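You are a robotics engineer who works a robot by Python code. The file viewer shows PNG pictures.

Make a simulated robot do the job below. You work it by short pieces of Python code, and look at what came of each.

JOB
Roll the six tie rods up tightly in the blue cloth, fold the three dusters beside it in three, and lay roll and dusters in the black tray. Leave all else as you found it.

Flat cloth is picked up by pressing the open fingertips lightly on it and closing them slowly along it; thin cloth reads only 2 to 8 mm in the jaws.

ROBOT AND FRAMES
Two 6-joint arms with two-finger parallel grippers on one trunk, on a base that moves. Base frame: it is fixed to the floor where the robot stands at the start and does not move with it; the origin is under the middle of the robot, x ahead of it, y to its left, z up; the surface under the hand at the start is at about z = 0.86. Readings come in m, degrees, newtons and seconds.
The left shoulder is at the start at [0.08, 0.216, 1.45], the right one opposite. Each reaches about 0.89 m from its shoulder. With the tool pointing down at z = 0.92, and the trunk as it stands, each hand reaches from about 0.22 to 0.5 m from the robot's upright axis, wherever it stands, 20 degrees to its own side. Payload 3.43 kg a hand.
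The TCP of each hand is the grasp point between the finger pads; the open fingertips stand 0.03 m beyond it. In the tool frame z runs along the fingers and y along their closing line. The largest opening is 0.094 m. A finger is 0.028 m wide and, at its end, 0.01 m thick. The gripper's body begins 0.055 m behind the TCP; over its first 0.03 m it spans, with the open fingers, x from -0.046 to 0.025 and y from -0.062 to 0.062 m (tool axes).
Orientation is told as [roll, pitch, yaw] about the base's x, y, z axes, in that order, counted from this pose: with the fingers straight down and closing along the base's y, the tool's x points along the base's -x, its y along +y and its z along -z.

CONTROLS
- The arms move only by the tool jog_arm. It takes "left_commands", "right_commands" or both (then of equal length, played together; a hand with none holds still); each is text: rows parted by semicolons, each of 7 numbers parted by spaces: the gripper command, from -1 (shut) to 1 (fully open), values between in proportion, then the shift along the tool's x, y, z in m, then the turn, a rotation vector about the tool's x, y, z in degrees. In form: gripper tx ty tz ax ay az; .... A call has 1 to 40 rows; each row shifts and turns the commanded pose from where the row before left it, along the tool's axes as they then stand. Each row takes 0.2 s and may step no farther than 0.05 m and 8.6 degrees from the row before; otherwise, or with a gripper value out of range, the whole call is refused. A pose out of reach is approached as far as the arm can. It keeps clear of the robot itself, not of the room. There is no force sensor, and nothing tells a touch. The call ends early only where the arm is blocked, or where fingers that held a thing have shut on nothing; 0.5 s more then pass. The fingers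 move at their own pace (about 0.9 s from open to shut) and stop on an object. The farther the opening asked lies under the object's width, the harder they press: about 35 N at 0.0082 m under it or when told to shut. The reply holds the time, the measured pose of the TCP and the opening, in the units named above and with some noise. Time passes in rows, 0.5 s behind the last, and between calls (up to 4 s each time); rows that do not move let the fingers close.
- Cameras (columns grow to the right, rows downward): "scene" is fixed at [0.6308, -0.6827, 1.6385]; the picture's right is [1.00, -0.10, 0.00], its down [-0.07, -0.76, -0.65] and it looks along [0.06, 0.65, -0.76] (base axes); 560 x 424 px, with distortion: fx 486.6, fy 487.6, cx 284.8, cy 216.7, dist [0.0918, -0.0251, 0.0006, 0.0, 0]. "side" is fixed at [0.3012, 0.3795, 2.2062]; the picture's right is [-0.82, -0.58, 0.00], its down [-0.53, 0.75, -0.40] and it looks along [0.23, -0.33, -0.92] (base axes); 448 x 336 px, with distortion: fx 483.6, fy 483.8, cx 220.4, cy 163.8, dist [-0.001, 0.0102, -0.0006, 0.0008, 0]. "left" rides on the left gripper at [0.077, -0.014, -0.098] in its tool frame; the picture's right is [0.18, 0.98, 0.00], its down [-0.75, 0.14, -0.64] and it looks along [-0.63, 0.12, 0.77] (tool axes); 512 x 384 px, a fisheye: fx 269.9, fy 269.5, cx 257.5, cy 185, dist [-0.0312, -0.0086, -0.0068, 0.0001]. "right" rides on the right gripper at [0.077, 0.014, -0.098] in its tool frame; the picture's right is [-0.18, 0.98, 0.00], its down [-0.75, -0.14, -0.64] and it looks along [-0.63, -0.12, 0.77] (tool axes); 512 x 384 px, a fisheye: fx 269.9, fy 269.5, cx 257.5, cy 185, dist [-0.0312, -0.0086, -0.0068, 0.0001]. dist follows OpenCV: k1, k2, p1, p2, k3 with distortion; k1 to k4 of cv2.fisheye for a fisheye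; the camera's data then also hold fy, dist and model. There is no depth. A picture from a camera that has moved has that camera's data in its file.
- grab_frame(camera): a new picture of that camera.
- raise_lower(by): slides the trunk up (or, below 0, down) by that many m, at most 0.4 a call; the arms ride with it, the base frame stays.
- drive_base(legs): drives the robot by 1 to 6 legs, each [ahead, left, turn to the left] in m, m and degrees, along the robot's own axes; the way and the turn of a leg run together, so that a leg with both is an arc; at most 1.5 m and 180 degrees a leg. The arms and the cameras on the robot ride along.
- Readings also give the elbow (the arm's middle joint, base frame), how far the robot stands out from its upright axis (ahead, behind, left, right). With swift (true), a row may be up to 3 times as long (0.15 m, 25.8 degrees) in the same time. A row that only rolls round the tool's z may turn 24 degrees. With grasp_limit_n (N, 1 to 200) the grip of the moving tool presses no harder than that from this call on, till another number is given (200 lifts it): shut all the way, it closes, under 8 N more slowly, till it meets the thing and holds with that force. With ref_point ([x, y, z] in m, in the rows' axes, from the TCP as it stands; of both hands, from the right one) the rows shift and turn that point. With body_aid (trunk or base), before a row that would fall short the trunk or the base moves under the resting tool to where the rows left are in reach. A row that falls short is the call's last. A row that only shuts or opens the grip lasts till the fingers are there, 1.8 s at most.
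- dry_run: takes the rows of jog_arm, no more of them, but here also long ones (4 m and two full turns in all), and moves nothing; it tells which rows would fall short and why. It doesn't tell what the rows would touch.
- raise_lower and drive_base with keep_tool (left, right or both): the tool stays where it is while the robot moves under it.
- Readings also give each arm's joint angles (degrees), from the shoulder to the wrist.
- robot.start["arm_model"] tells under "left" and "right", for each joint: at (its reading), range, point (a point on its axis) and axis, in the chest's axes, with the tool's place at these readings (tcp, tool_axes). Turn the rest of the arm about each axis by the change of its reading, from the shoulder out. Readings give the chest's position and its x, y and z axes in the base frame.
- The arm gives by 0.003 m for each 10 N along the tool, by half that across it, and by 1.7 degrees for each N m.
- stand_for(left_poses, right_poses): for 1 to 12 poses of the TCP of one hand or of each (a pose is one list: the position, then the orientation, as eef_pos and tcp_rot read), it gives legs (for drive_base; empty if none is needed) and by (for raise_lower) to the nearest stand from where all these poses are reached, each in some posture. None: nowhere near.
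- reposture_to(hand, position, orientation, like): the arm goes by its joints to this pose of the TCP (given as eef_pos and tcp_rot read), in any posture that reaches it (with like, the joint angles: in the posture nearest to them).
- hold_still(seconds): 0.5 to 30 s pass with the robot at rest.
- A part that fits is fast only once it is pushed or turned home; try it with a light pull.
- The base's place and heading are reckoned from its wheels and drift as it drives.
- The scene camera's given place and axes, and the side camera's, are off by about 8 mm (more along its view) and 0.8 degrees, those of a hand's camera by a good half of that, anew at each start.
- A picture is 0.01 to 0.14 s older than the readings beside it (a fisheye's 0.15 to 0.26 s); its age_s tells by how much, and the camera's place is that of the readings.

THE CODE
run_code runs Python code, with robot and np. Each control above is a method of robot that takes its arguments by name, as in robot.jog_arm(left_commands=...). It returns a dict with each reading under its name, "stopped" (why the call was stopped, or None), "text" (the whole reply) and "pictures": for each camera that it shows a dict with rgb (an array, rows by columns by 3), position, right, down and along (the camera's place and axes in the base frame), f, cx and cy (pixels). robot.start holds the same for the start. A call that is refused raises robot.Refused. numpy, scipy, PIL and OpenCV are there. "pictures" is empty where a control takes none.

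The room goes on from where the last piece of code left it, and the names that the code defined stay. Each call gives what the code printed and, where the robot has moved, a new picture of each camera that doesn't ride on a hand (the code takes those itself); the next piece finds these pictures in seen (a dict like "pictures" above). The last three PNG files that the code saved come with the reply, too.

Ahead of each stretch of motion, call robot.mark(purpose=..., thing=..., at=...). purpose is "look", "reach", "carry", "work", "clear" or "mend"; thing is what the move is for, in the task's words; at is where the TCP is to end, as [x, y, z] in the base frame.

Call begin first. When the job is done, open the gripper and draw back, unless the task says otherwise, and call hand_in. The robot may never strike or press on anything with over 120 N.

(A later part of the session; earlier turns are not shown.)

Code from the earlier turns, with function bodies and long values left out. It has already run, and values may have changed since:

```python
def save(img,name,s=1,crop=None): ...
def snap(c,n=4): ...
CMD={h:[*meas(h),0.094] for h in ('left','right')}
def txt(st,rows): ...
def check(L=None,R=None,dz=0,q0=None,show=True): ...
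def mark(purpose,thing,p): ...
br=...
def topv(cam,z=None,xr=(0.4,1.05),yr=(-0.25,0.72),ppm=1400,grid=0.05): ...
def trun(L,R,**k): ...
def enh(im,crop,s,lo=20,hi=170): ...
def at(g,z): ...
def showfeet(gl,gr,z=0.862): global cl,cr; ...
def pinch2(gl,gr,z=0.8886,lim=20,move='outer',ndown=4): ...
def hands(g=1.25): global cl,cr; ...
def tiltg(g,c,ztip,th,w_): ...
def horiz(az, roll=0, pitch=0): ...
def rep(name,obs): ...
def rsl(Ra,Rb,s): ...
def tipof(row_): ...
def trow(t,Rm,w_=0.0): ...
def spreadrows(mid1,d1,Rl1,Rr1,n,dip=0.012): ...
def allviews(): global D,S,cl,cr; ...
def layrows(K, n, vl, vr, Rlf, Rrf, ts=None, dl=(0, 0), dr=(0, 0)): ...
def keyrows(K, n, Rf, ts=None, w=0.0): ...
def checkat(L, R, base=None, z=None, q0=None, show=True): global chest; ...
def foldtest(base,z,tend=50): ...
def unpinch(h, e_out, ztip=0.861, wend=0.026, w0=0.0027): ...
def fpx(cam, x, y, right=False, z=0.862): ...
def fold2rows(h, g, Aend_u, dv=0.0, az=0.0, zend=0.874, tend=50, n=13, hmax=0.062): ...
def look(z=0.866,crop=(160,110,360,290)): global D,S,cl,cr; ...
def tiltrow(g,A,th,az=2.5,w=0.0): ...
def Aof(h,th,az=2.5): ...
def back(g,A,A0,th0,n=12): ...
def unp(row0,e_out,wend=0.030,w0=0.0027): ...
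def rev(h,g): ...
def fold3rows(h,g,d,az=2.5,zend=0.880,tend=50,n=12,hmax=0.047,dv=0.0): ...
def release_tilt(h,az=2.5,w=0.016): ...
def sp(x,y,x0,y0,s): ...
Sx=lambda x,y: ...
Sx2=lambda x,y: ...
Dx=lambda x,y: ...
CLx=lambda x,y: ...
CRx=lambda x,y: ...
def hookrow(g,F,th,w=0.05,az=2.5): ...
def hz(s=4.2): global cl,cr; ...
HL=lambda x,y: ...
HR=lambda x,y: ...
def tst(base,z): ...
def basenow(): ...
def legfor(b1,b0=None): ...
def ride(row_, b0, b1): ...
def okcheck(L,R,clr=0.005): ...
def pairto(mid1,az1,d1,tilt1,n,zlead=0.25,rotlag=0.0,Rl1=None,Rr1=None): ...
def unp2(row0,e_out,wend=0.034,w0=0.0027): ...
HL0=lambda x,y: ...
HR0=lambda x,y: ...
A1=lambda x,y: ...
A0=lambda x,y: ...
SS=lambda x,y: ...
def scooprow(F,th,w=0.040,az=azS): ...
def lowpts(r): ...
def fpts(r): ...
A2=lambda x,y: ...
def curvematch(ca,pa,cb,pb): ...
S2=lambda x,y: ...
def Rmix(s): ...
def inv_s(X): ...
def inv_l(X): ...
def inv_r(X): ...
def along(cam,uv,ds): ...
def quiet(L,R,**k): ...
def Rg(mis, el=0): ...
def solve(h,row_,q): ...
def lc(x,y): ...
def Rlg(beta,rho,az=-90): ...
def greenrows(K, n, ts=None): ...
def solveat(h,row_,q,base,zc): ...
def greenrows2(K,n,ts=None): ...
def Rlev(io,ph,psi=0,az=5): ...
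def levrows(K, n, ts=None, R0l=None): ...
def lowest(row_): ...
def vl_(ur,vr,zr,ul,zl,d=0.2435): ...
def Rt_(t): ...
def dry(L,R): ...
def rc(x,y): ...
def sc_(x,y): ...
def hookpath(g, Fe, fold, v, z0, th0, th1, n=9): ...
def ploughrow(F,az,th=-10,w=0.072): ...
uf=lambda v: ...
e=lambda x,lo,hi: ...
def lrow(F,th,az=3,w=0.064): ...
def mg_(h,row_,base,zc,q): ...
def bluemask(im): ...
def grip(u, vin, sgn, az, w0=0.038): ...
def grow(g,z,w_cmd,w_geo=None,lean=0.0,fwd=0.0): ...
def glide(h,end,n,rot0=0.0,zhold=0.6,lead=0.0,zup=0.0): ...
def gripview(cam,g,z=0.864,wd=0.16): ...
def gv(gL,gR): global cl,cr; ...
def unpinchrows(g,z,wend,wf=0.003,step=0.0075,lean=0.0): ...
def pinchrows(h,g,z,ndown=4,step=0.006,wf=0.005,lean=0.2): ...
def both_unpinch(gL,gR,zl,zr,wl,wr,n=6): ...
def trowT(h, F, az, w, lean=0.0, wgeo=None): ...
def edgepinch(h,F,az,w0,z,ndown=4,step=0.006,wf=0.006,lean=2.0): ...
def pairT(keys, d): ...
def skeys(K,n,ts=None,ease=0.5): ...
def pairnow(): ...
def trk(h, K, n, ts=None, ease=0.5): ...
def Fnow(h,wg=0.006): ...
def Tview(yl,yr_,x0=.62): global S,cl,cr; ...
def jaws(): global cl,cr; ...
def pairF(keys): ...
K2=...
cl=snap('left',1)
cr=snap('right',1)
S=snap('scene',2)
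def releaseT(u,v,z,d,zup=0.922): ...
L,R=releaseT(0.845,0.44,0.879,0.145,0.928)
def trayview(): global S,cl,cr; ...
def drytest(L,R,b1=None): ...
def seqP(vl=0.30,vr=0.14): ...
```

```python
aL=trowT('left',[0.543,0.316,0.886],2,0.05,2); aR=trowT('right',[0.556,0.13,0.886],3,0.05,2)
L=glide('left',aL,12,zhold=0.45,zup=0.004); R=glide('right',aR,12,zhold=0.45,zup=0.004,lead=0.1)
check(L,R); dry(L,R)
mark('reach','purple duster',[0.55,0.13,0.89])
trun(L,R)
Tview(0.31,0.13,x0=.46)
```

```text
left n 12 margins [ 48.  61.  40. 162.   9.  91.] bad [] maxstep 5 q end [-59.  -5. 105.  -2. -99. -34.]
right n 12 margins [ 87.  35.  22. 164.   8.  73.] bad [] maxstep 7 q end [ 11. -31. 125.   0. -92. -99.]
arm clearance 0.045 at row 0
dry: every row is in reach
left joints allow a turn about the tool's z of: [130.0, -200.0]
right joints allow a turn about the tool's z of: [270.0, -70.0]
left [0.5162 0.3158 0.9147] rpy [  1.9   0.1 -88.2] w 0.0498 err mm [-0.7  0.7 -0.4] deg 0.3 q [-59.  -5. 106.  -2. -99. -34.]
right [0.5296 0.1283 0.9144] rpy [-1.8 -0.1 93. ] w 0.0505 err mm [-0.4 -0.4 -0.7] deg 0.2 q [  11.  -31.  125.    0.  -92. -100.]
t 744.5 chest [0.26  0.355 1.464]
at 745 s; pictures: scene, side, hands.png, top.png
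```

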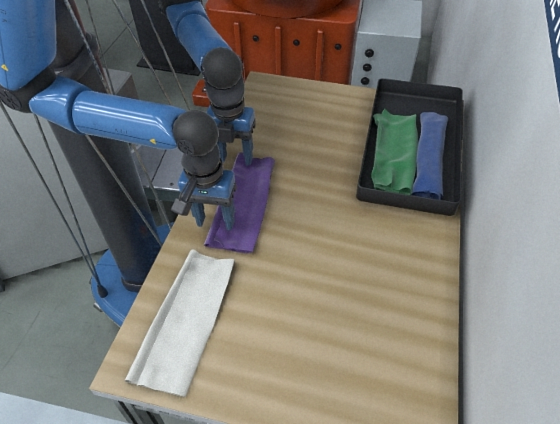

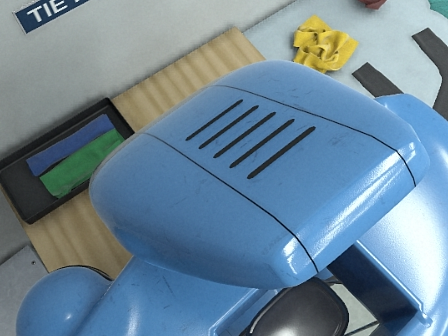

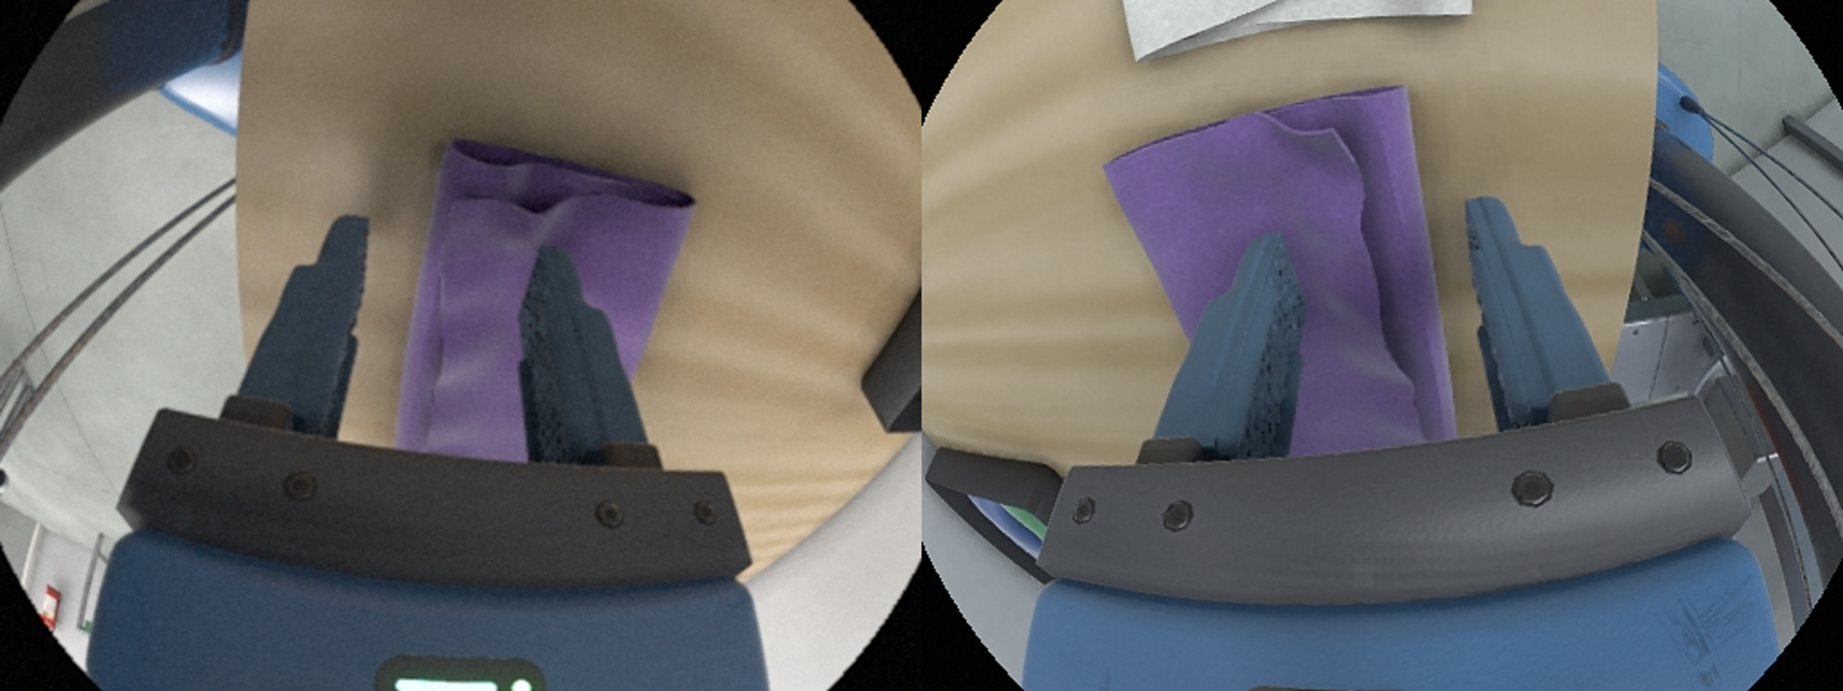

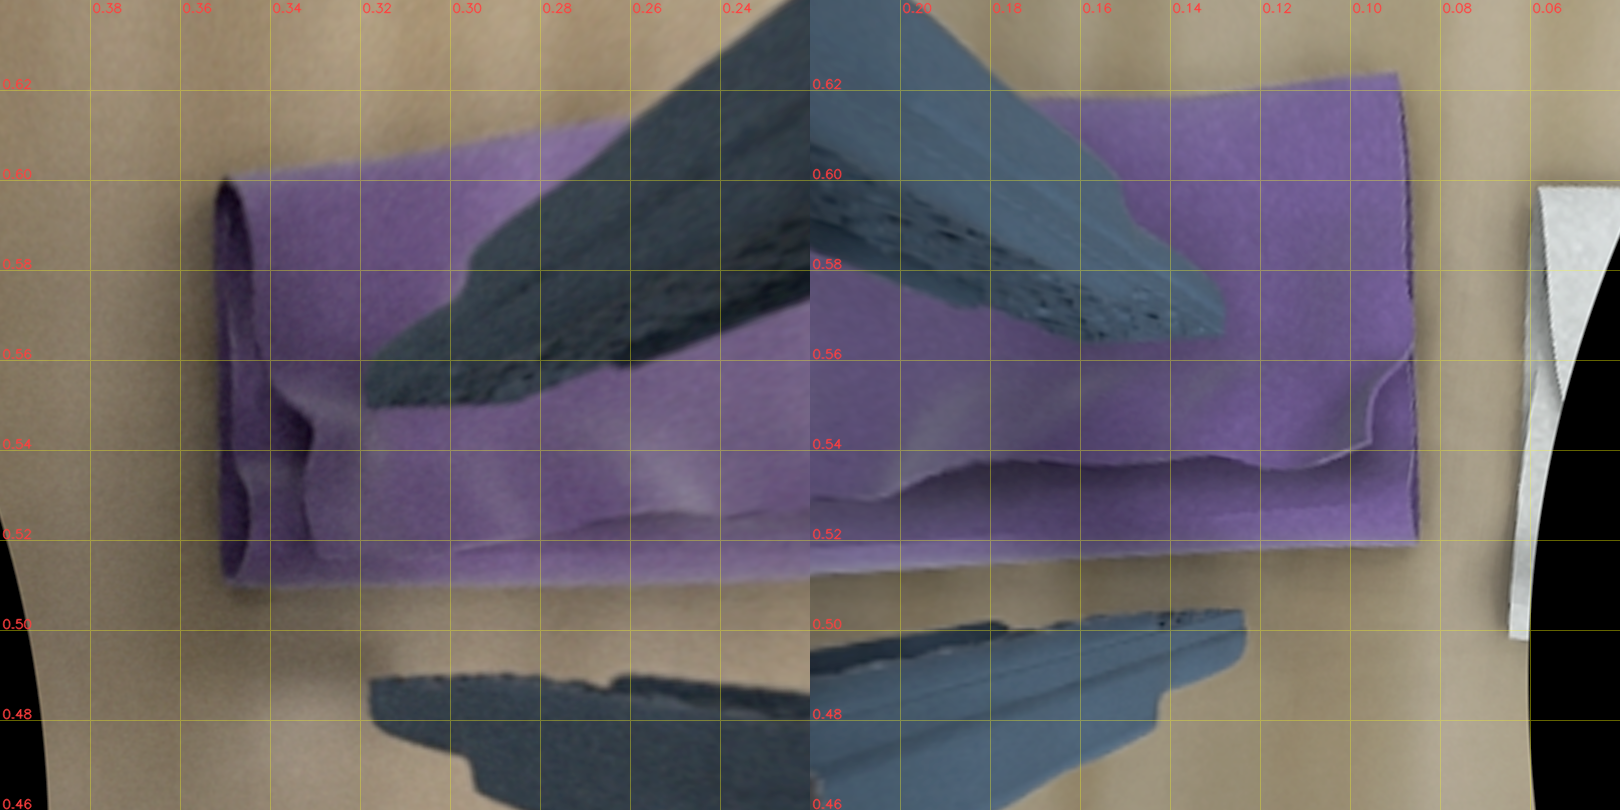

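```python
FL=(0.542,0.312); FR=(0.559,0.134)
L=edgepinch('left',FL,1,0.042,0.8597,ndown=4,step=0.0047); R=edgepinch('right',FR,2.5,0.052,0.8597,ndown=4)
print(len(L),len(R)); check(L,R); dry(L,R)
mark('reach','purple duster',R[-1][0])
trun(L,R,grasp_limit_n=20)
jaws()
```

```text
14 14
left n 14 margins [ 48.  61.  42. 161.  17. 135.] bad [] maxstep 2 q end [-57.  -4.  99.  -3. -93. -37.]
right n 14 margins [ 96.  35.  23. 164.  24.  73.] bad [] maxstep 2 q end [  9. -27. 118.   0. -88. -97.]
arm clearance 0.073 at row 13
dry: every row is in reach
left joints allow a turn about the tool's z of: [130.0, -200.0]
right joints allow a turn about the tool's z of: [270.0, -70.0]
left [0.535  0.3113 0.8931] rpy [  3.4  -0.3 -89.2] w 0.0095 err mm [-2.1 -0.6  3.3] deg 0.4 q [-57.  -4. 100.  -2. -94. -37.]
right [0.5524 0.1341 0.8928] rpy [-3.6 -0.1 92.2] w 0.008 err mm [-1.8  0.3  3. ] deg 0.4 q [  9. -28. 119.   1. -88. -97.]
t 747.7 chest [0.258 0.356 1.465]
at 748 s; pictures: scene, side, hands.png
```

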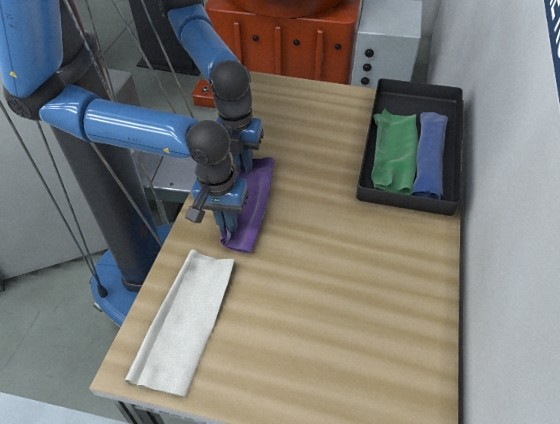

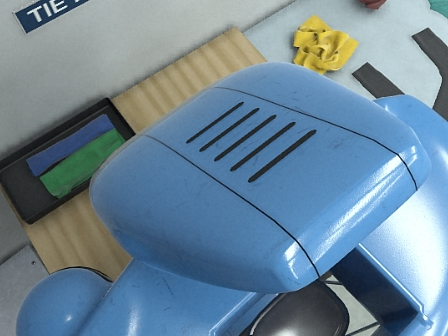

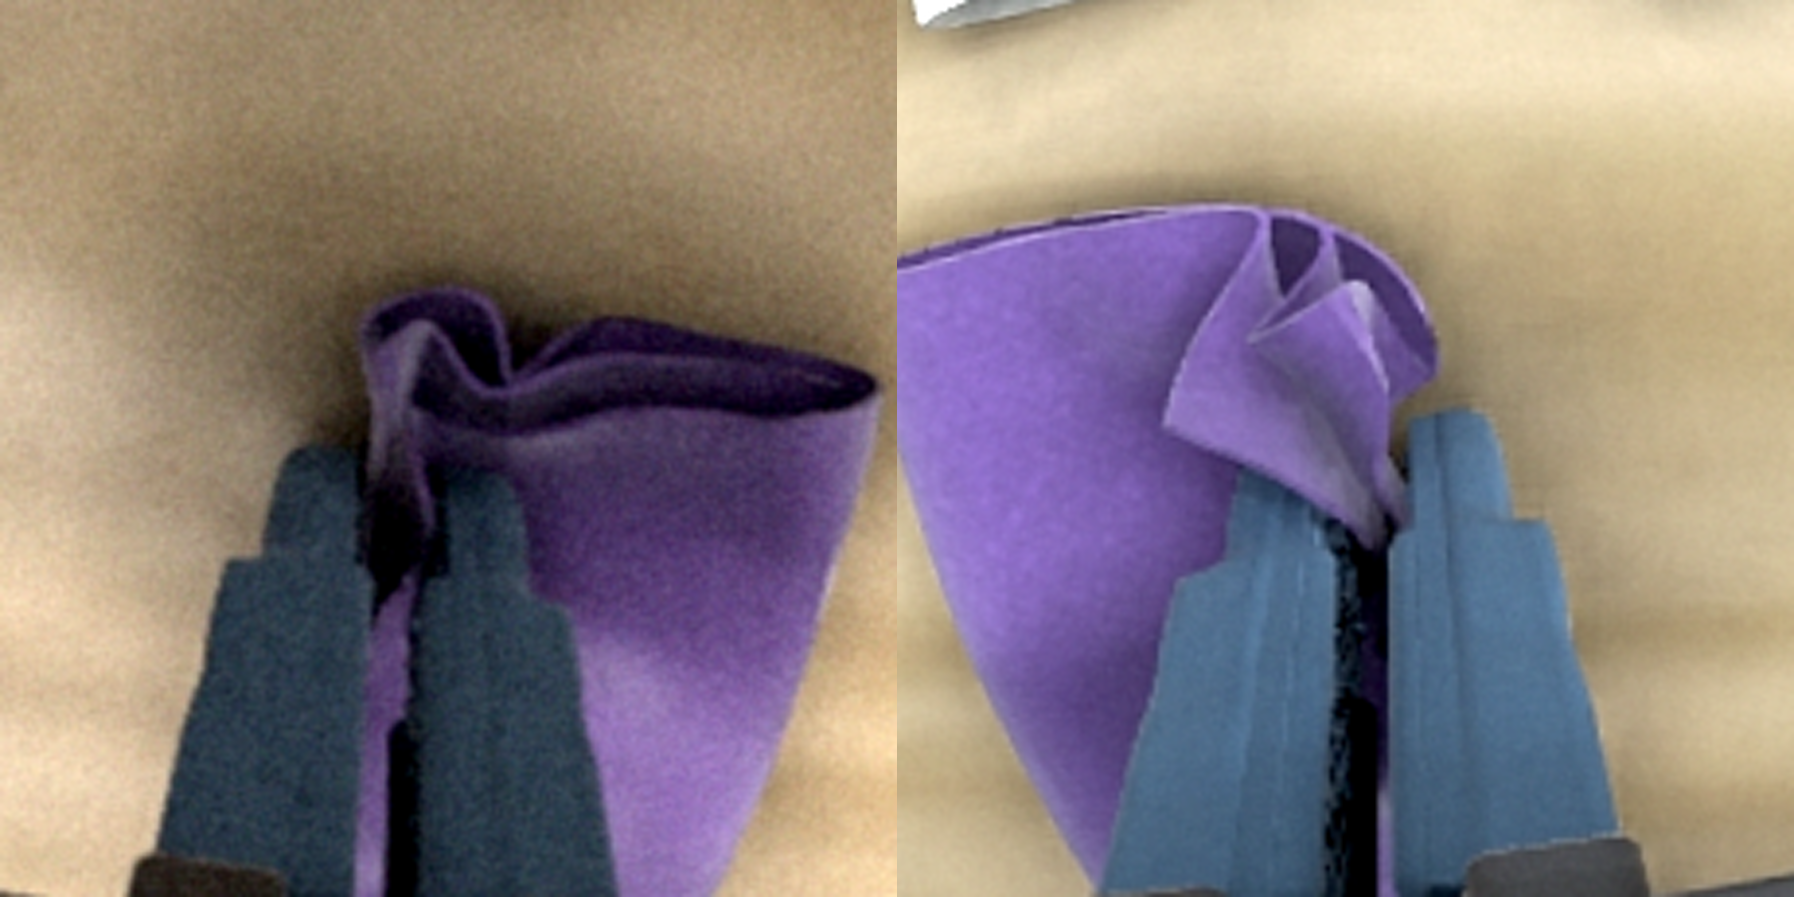

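```python
r_=robot.grab_frame(camera='left'); print({k:v for k,v in r_.items() if 'width' in k or k=='time'})
cl=snap('left',4); cr=snap('right',4)
save(np.hstack([enh(cl['rgb'],(210,70,310,200),9,3,90),enh(cr['rgb'],(190,50,290,180),9,5,150)]),'hands.png')
S=snap('scene',4); save(enh(S['rgb'],(200,190,280,265),11,10,200),'s.png')
```

```text
{}
at 748 s; pictures: hands.png, s.png
```

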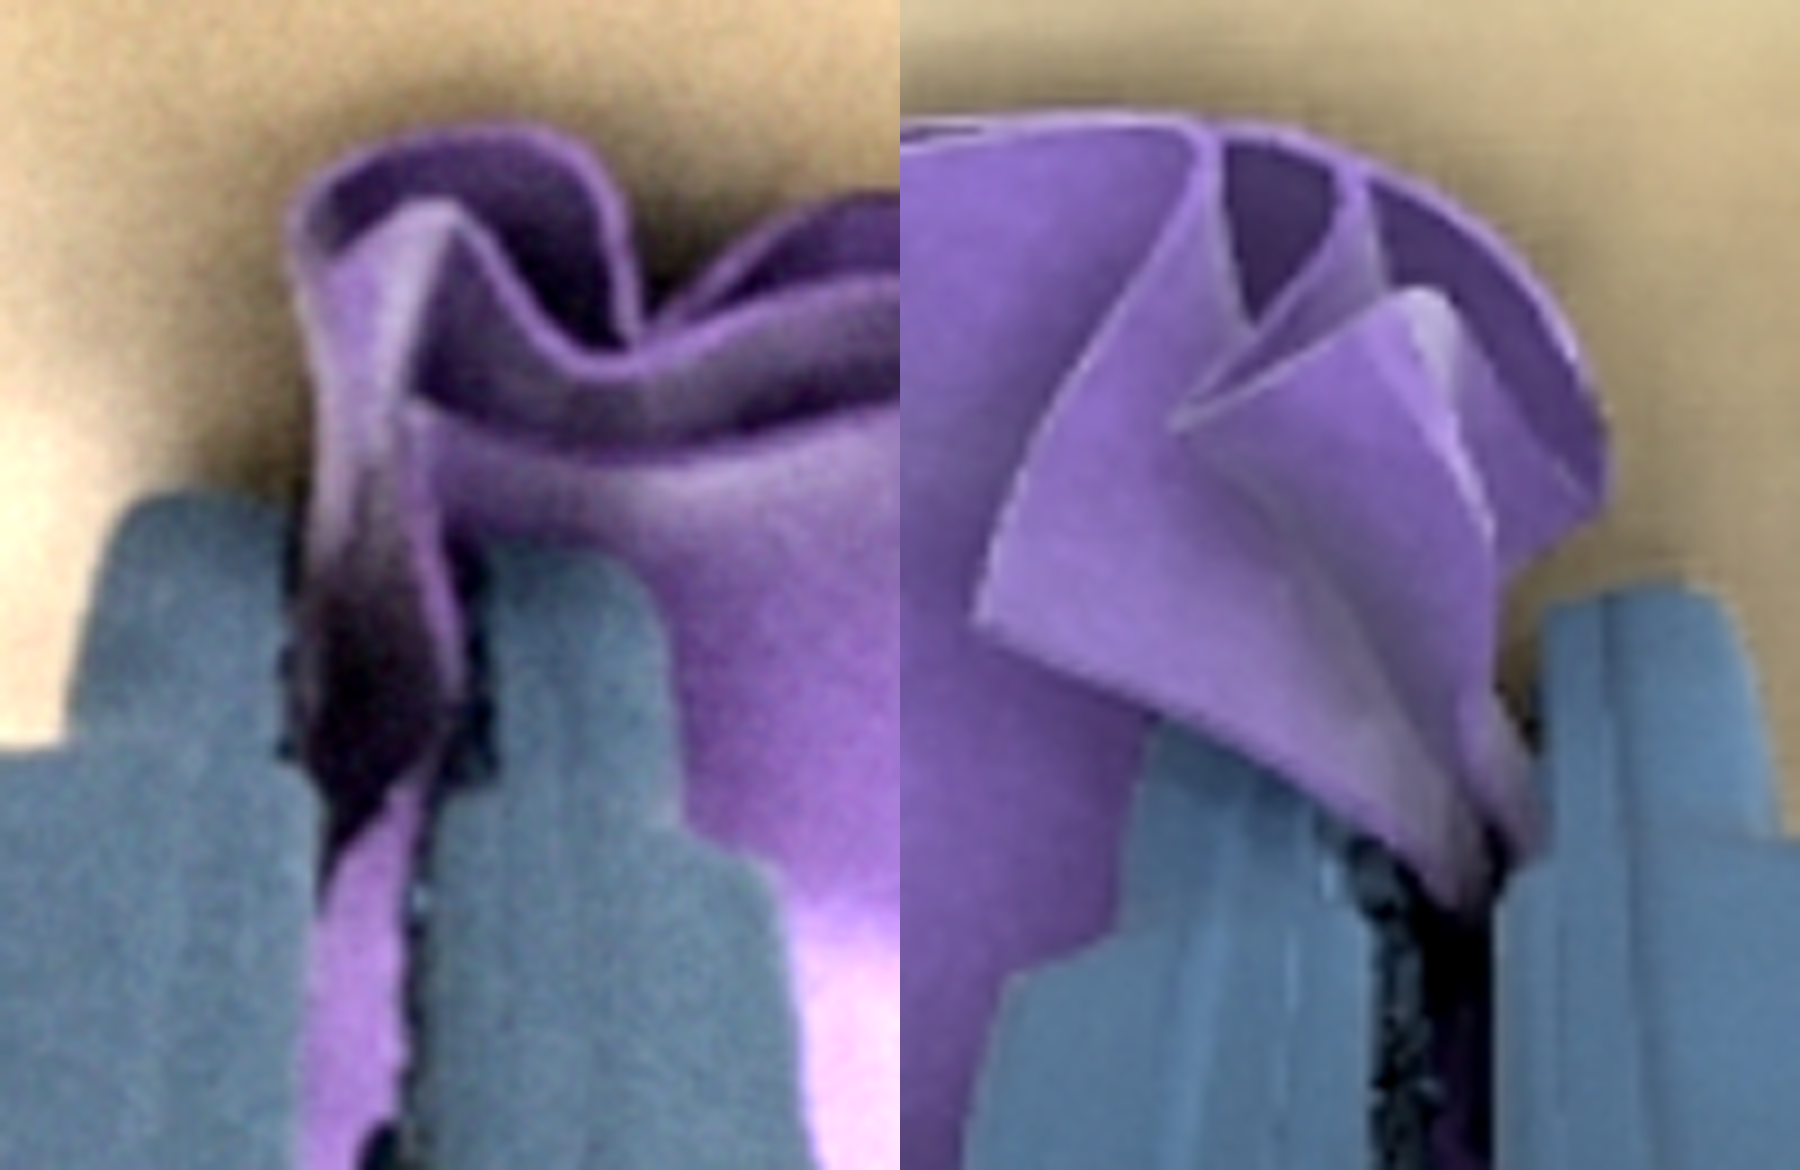

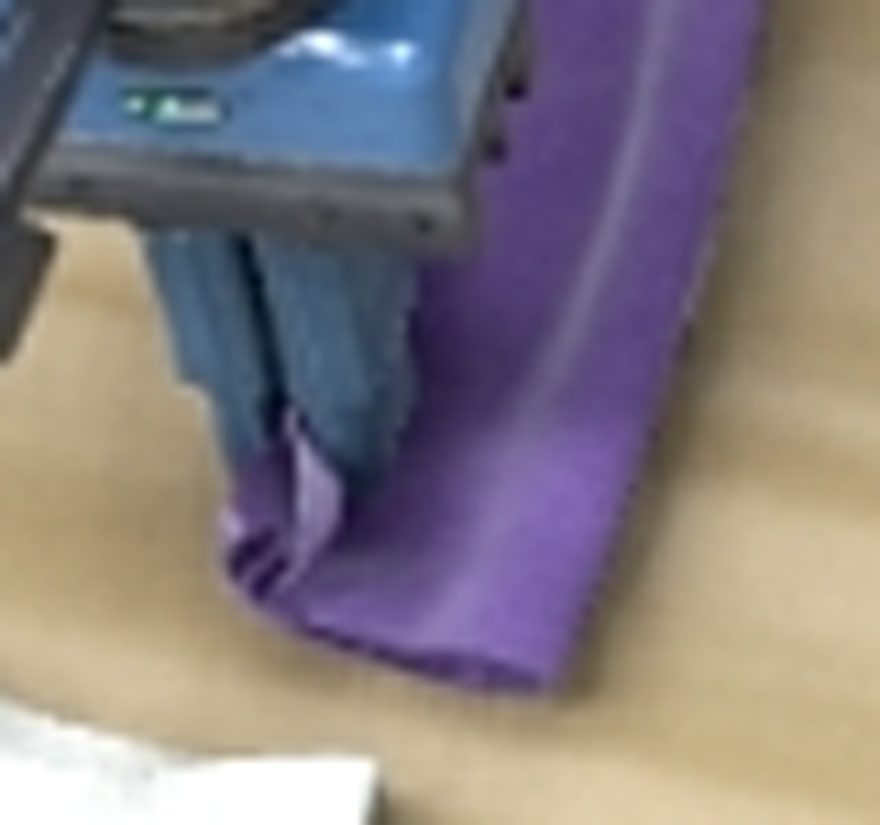

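```python
fl,fr=Fnow('left',0.008),Fnow('right',0.008); m=(fl+fr)/2; dd=fl-fr; azP=np.degrees(np.arctan2(dd[1],dd[0]))-90; dP=np.linalg.norm(dd[:2]); print(m,azP,dP)
KL=[[*fl,1,3.5,0,.008],[fl[0]+0.003,fl[1]-0.0005,0.878,2,4,0,.008],[fl[0]+0.014,fl[1]-0.0005,0.90,3,5,0,.008]]
KR=[[*fr,2.5,3.5,0,.008],[fr[0]+0.003,fr[1]+0.001,0.878,3,4,0,.008],[fr[0]+0.014,fr[1]+0.002,0.90,3.5,5,0,.008]]
L=trk('left',KL,5); R=trk('right',KR,5)
dry(L,R)
mark('carry','purple duster',[0.85,0.35,0.915])
trun(L,R)
jaws()
S=snap('scene',2); save(enh(S['rgb'],(200,190,280,265),11,10,200),'s.png')
```

```text
[0.5515 0.223  0.8601] 5.456062999215902 0.1787838792547222
dry: every row is in reach
left joints allow a turn about the tool's z of: [130.0, -200.0]
right joints allow a turn about the tool's z of: [270.0, -70.0]
left [0.5489 0.3115 0.9287] rpy [  4.8   0.1 -87.3] w 0.003 err mm [-1.5  0.3 -0.8] deg 0.4 q [ -56.   -2.  105.   -4. -100.  -36.]
right [0.5667 0.1352 0.9292] rpy [-4.7  0.1 93.1] w 0.0034 err mm [-0.7 -0.4 -0.3] deg 0.5 q [  8. -26. 125.   0. -94. -97.]
t 749.3 chest [0.26  0.355 1.464]
at 749 s; pictures: scene, side, hands.png, s.png
```

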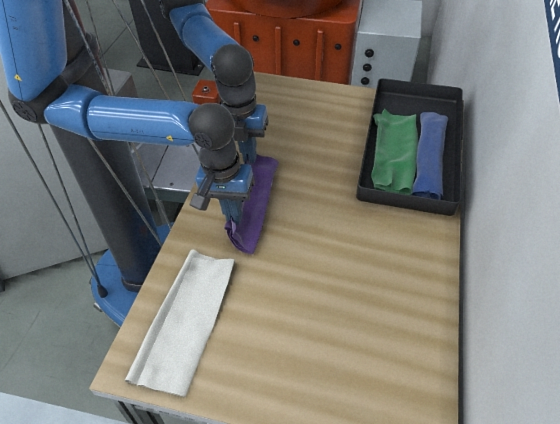

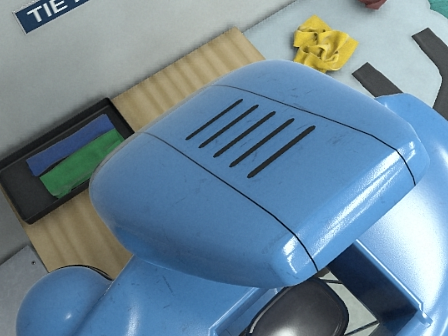

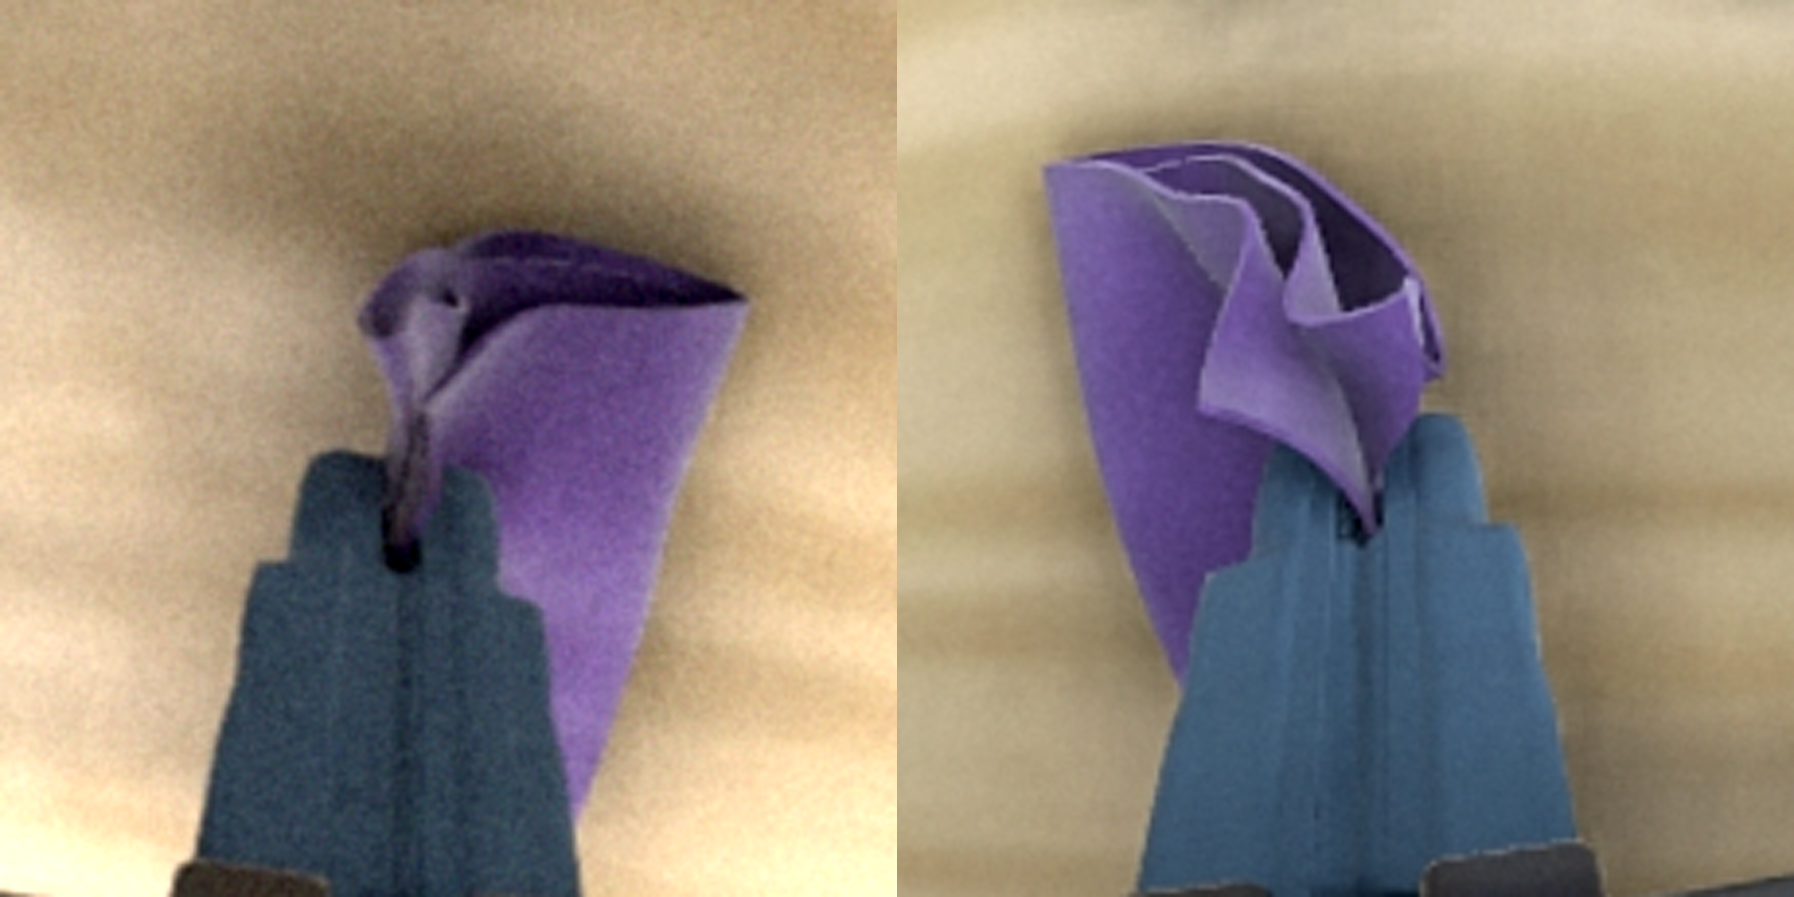

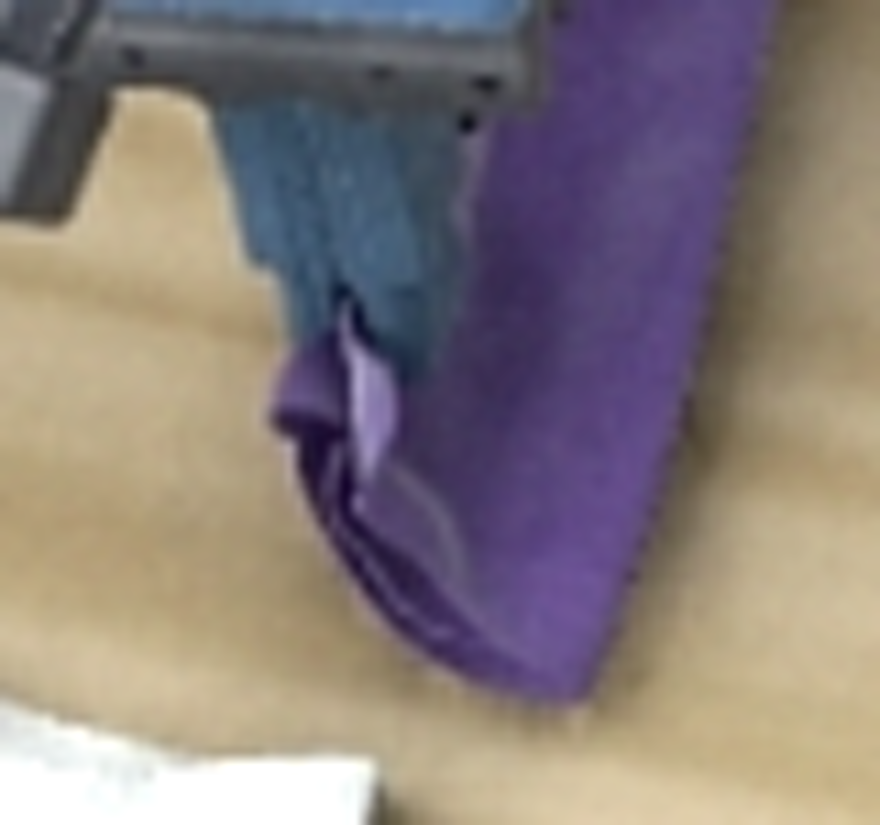

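```python
fl,fr=Fnow('left',0.006),Fnow('right',0.006); m=(fl+fr)/2; dd=fl-fr; azP=np.degrees(np.arctan2(dd[1],dd[0]))-90; dP=np.linalg.norm(dd[:2]); print(m,azP,dP)
K=[[*m,azP,5,dP,0,.006],[0.61,0.233,0.945,5,7,dP,0,.006],[0.70,0.29,0.985,4,8,dP,0,.006],[0.80,0.37,0.996,2,8,dP,0,.006],[0.875,0.432,0.99,0.3,8,dP,0,.006],[0.899,0.446,0.958,0,8,dP,0,.006]]
L,R=pairF(skeys(K,17,ts=[0,0.17,0.39,0.62,0.83,1]))
for i in range(3):
    for h,X in (('left',L),('right',R)): X[i]=trow(tipof(X[i]),rsl(CMD[h][1],X[i][1],(i+1)/4),0.0)
print([round(np.linalg.norm(tipof(a)-tipof(b)),4) for a,b in zip(L,R)][::4])
check(L,R); dry(L,R)
trun(L,R)
cl=snap('left',1); cr=snap('right',1)
save(np.hstack([br(cl['rgb'],1.4),br(cr['rgb'],1.4)]),'hands.png',1.8)
S=snap('scene',2); save(enh(S['rgb'],(350,100,480,230),7,5,170),'s.png')
```

```text
[0.5645 0.2237 0.8999] 5.533204632465299 0.17630405250688252
[np.float64(0.1763), np.float64(0.1763), np.float64(0.1763), np.float64(0.1763), np.float64(0.1763)]
left n 17 margins [ 52.  65.  38. 158.   6.  86.] bad [] maxstep 6 q end [ -9.  32.  67.  -1. -91. -86.]
right n 17 margins [ 89.  41.  19. 161.   5.  75.] bad [] maxstep 8 q end [-18.  33.  65.  -3. -91. -68.]
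arm clearance 0.070 at row 0
dry: every row is in reach
left joints allow a turn about the tool's z of: [80.0, -250.0]
right joints allow a turn about the tool's z of: [240.0, -100.0]
left [0.8923 0.5331 0.9859] rpy [  7.8   0.2 -90. ] w 0.003 err mm [ 0.4 -1.  -1.4] deg 0.3 q [ -9.  32.  66.  -1. -91. -86.]
right [0.8916 0.3559 0.9863] rpy [-8.  -0.1 89.9] w 0.0034 err mm [-0.2 -2.  -1. ] deg 0.2 q [-18.  33.  66.  -3. -91. -68.]
t 753.2 chest [0.26  0.355 1.464]
at 753 s; pictures: scene, side, hands.png, s.png
```

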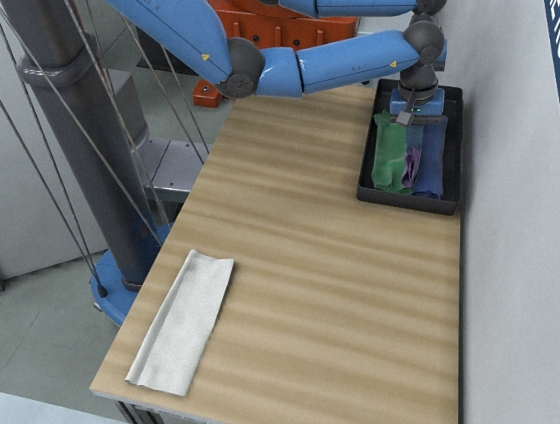

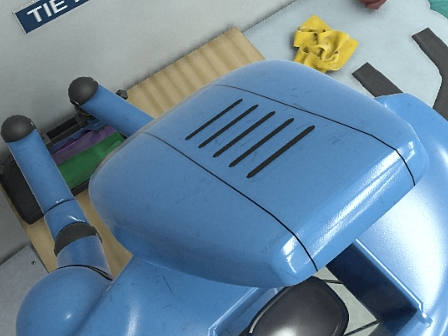

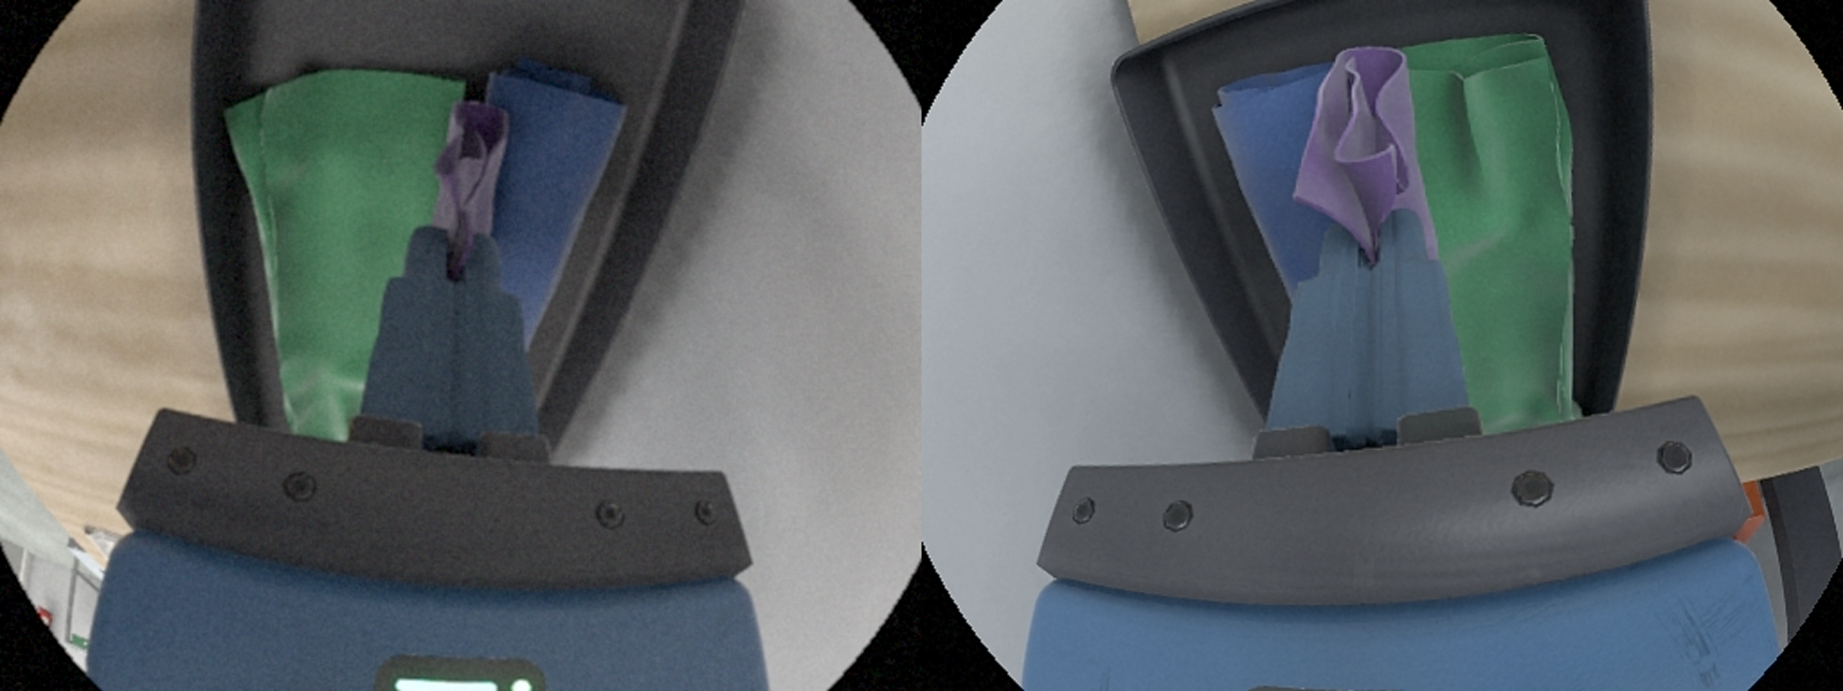

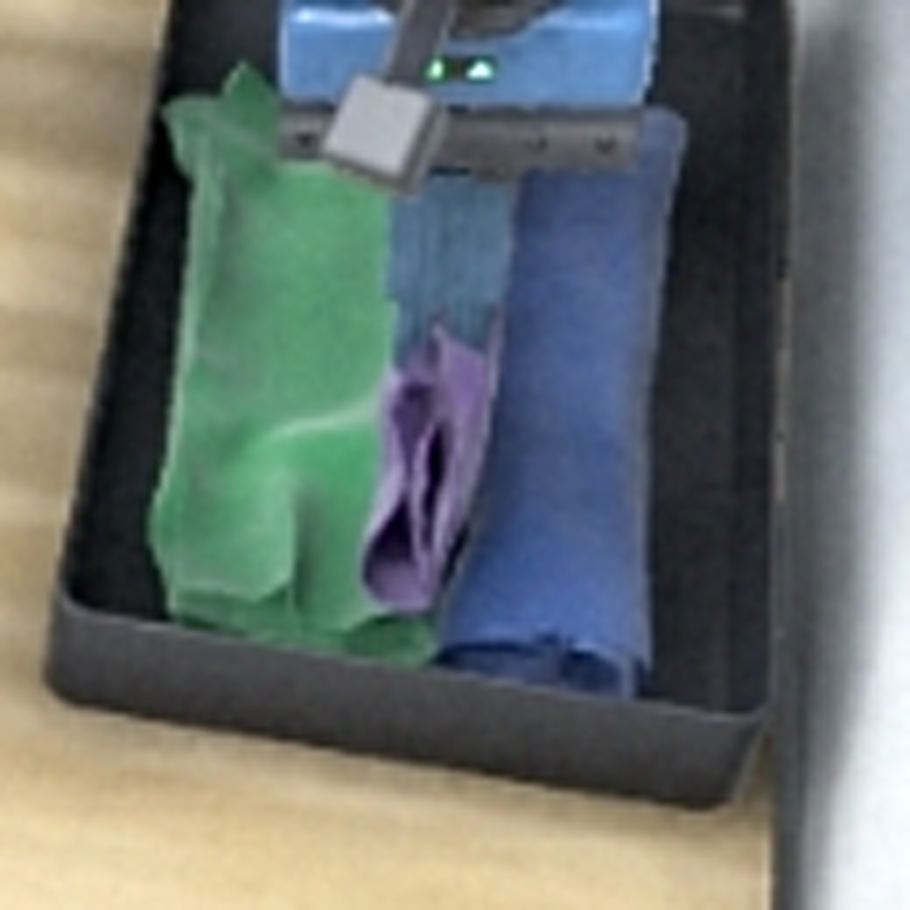

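```python
K2=[[0.899,0.446,0.958,0,8,dP,0,.006],[0.904,0.446,0.936,0,8,dP,0,.006],[0.893,0.446,0.922,0,6,dP,0,.006],[0.869,0.446,0.906,0,3,dP,0,.006],[0.850,0.446,0.885,0,0,dP+0.001,0,.006]]
L,R=pairF(skeys(K2,10)); dry(L,R)
mark('carry','purple duster',R[-1][0])
trun(L,R)
cl=snap('left',1); cr=snap('right',1)
save(np.hstack([br(cl['rgb'],1.4),br(cr['rgb'],1.4)]),'hands.png',1.8)
S=snap('scene',2); save(enh(S['rgb'],(350,100,480,230),7,5,170),'s.png')
```

```text
dry: every row is in reach
left joints allow a turn about the tool's z of: [80.0, -250.0]
right joints allow a turn about the tool's z of: [230.0, -100.0]
left [0.8466 0.5342 0.9134] rpy [  0.1   0.2 -90. ] w 0.003 err mm [-0.4 -0.4 -1.6] deg 0.2 q [-10.  29.  59.  -0. -88. -85.]
right [0.8467 0.3564 0.9145] rpy [ 0.2  0.1 89.9] w 0.0034 err mm [-0.3 -0.9 -0.5] deg 0.3 q [-18.  31.  56.   0. -87. -67.]
t 755.8 chest [0.26  0.356 1.464]
at 756 s; pictures: scene, side, hands.png, s.png
```

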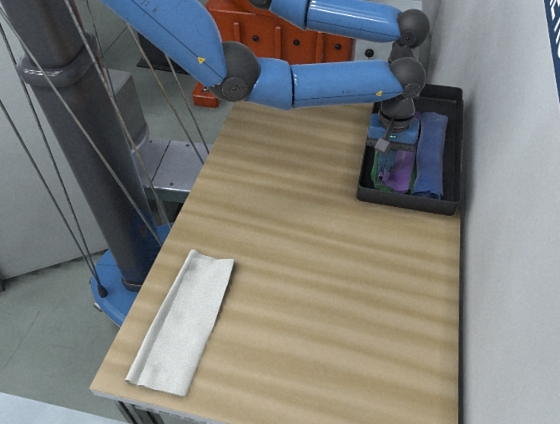

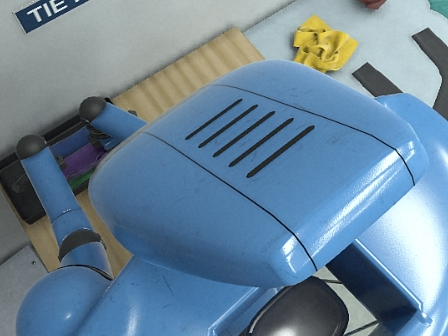

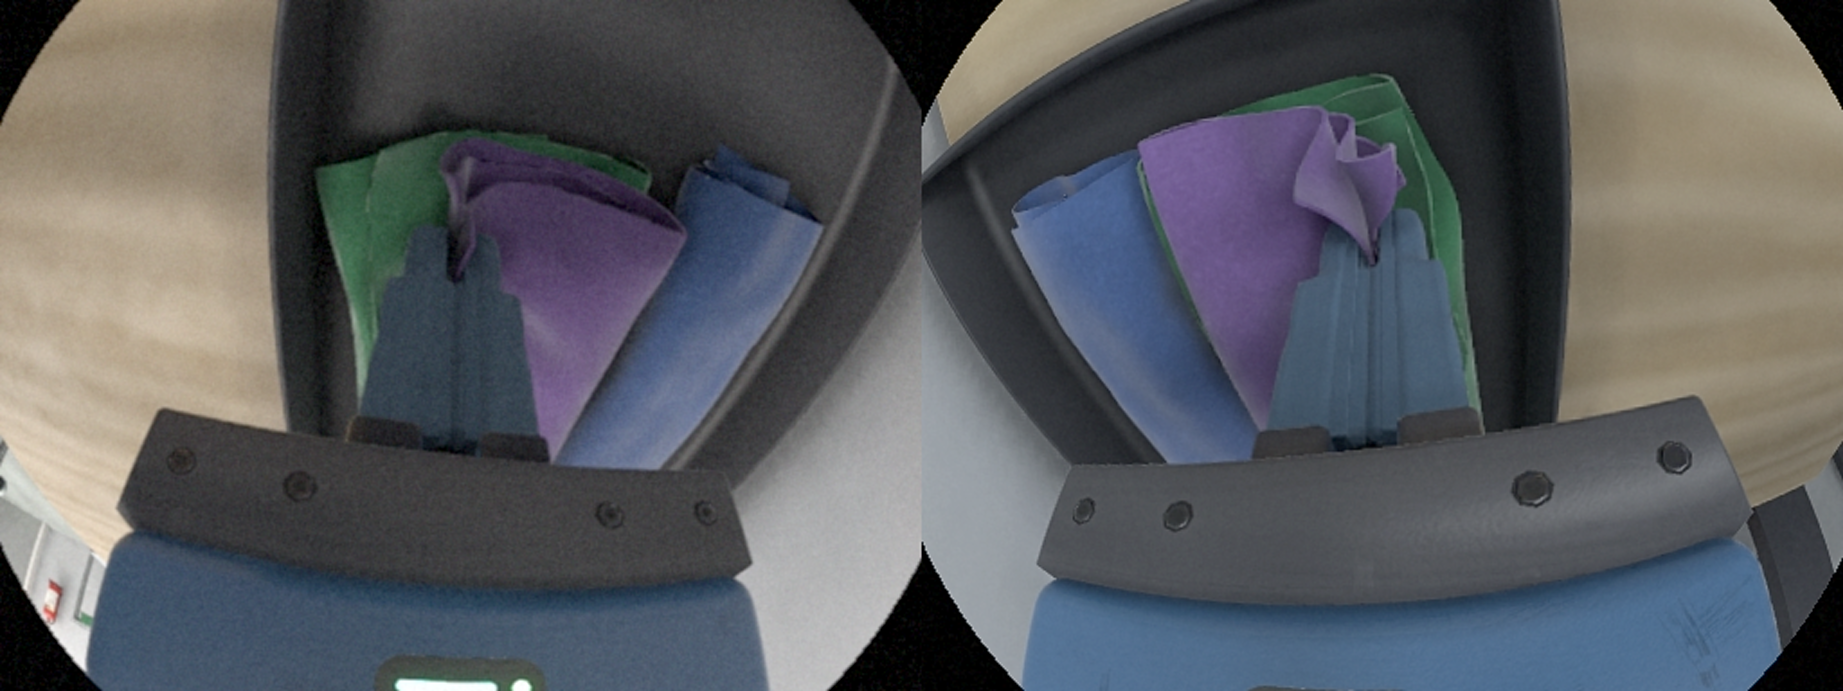

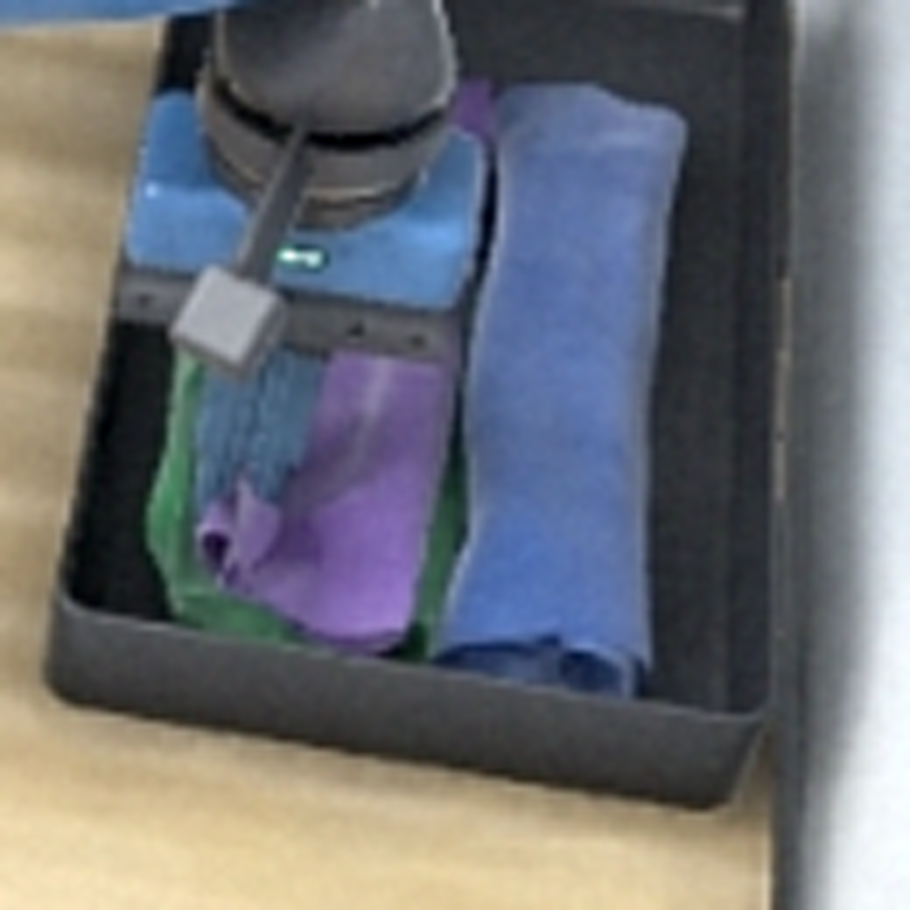

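```python
def releaseT(u,v,z,d,zup=0.93,w1=0.026):
    K=[[u,v,z,0,0,d,0.014,0.004],[u,v,z+0.001,0,0,d,w1,0.012],[u-0.001,v,z+0.002,0,0,d,w1,w1-0.002],[u-0.002,v,z+0.007,0,0,d,w1,w1],[u-0.003,v,z+0.016,0,0,d,w1,w1],[u-0.004,v,z+0.028,0,0,d,0.034,w1],[u-0.006,v,(z+0.028+zup)/2+0.002,0,0,d,0.042,0.034],[u-0.008,v,zup,0,0,d,0.05,0.042]]
    return pairF(K)
L,R=releaseT(0.850,0.446,0.885,dP+0.001,0.936); dry(L,R)
mark('clear','purple duster',R[-1][0])
trun(L,R)
trayview()
```

```text
dry: every row is in reach
left joints allow a turn about the tool's z of: [80.0, -250.0]
right joints allow a turn about the tool's z of: [230.0, -100.0]
left [0.8203 0.5342 0.9646] rpy [ -0.2   0.1 -90. ] w 0.0502 err mm [-0.7 -0.5 -1.4] deg 0.2 q [ -10.   24.   76.    0. -100.  -85.]
right [0.8205 0.3561 0.9652] rpy [ 0.1  0.  89.9] w 0.0498 err mm [-0.5 -1.3 -0.8] deg 0.2 q [ -20.   25.   74.    0. -100.  -66.]
t 758.2 chest [0.26  0.355 1.464]
at 758 s; pictures: scene, side, hands.png, s.png, top.png
```

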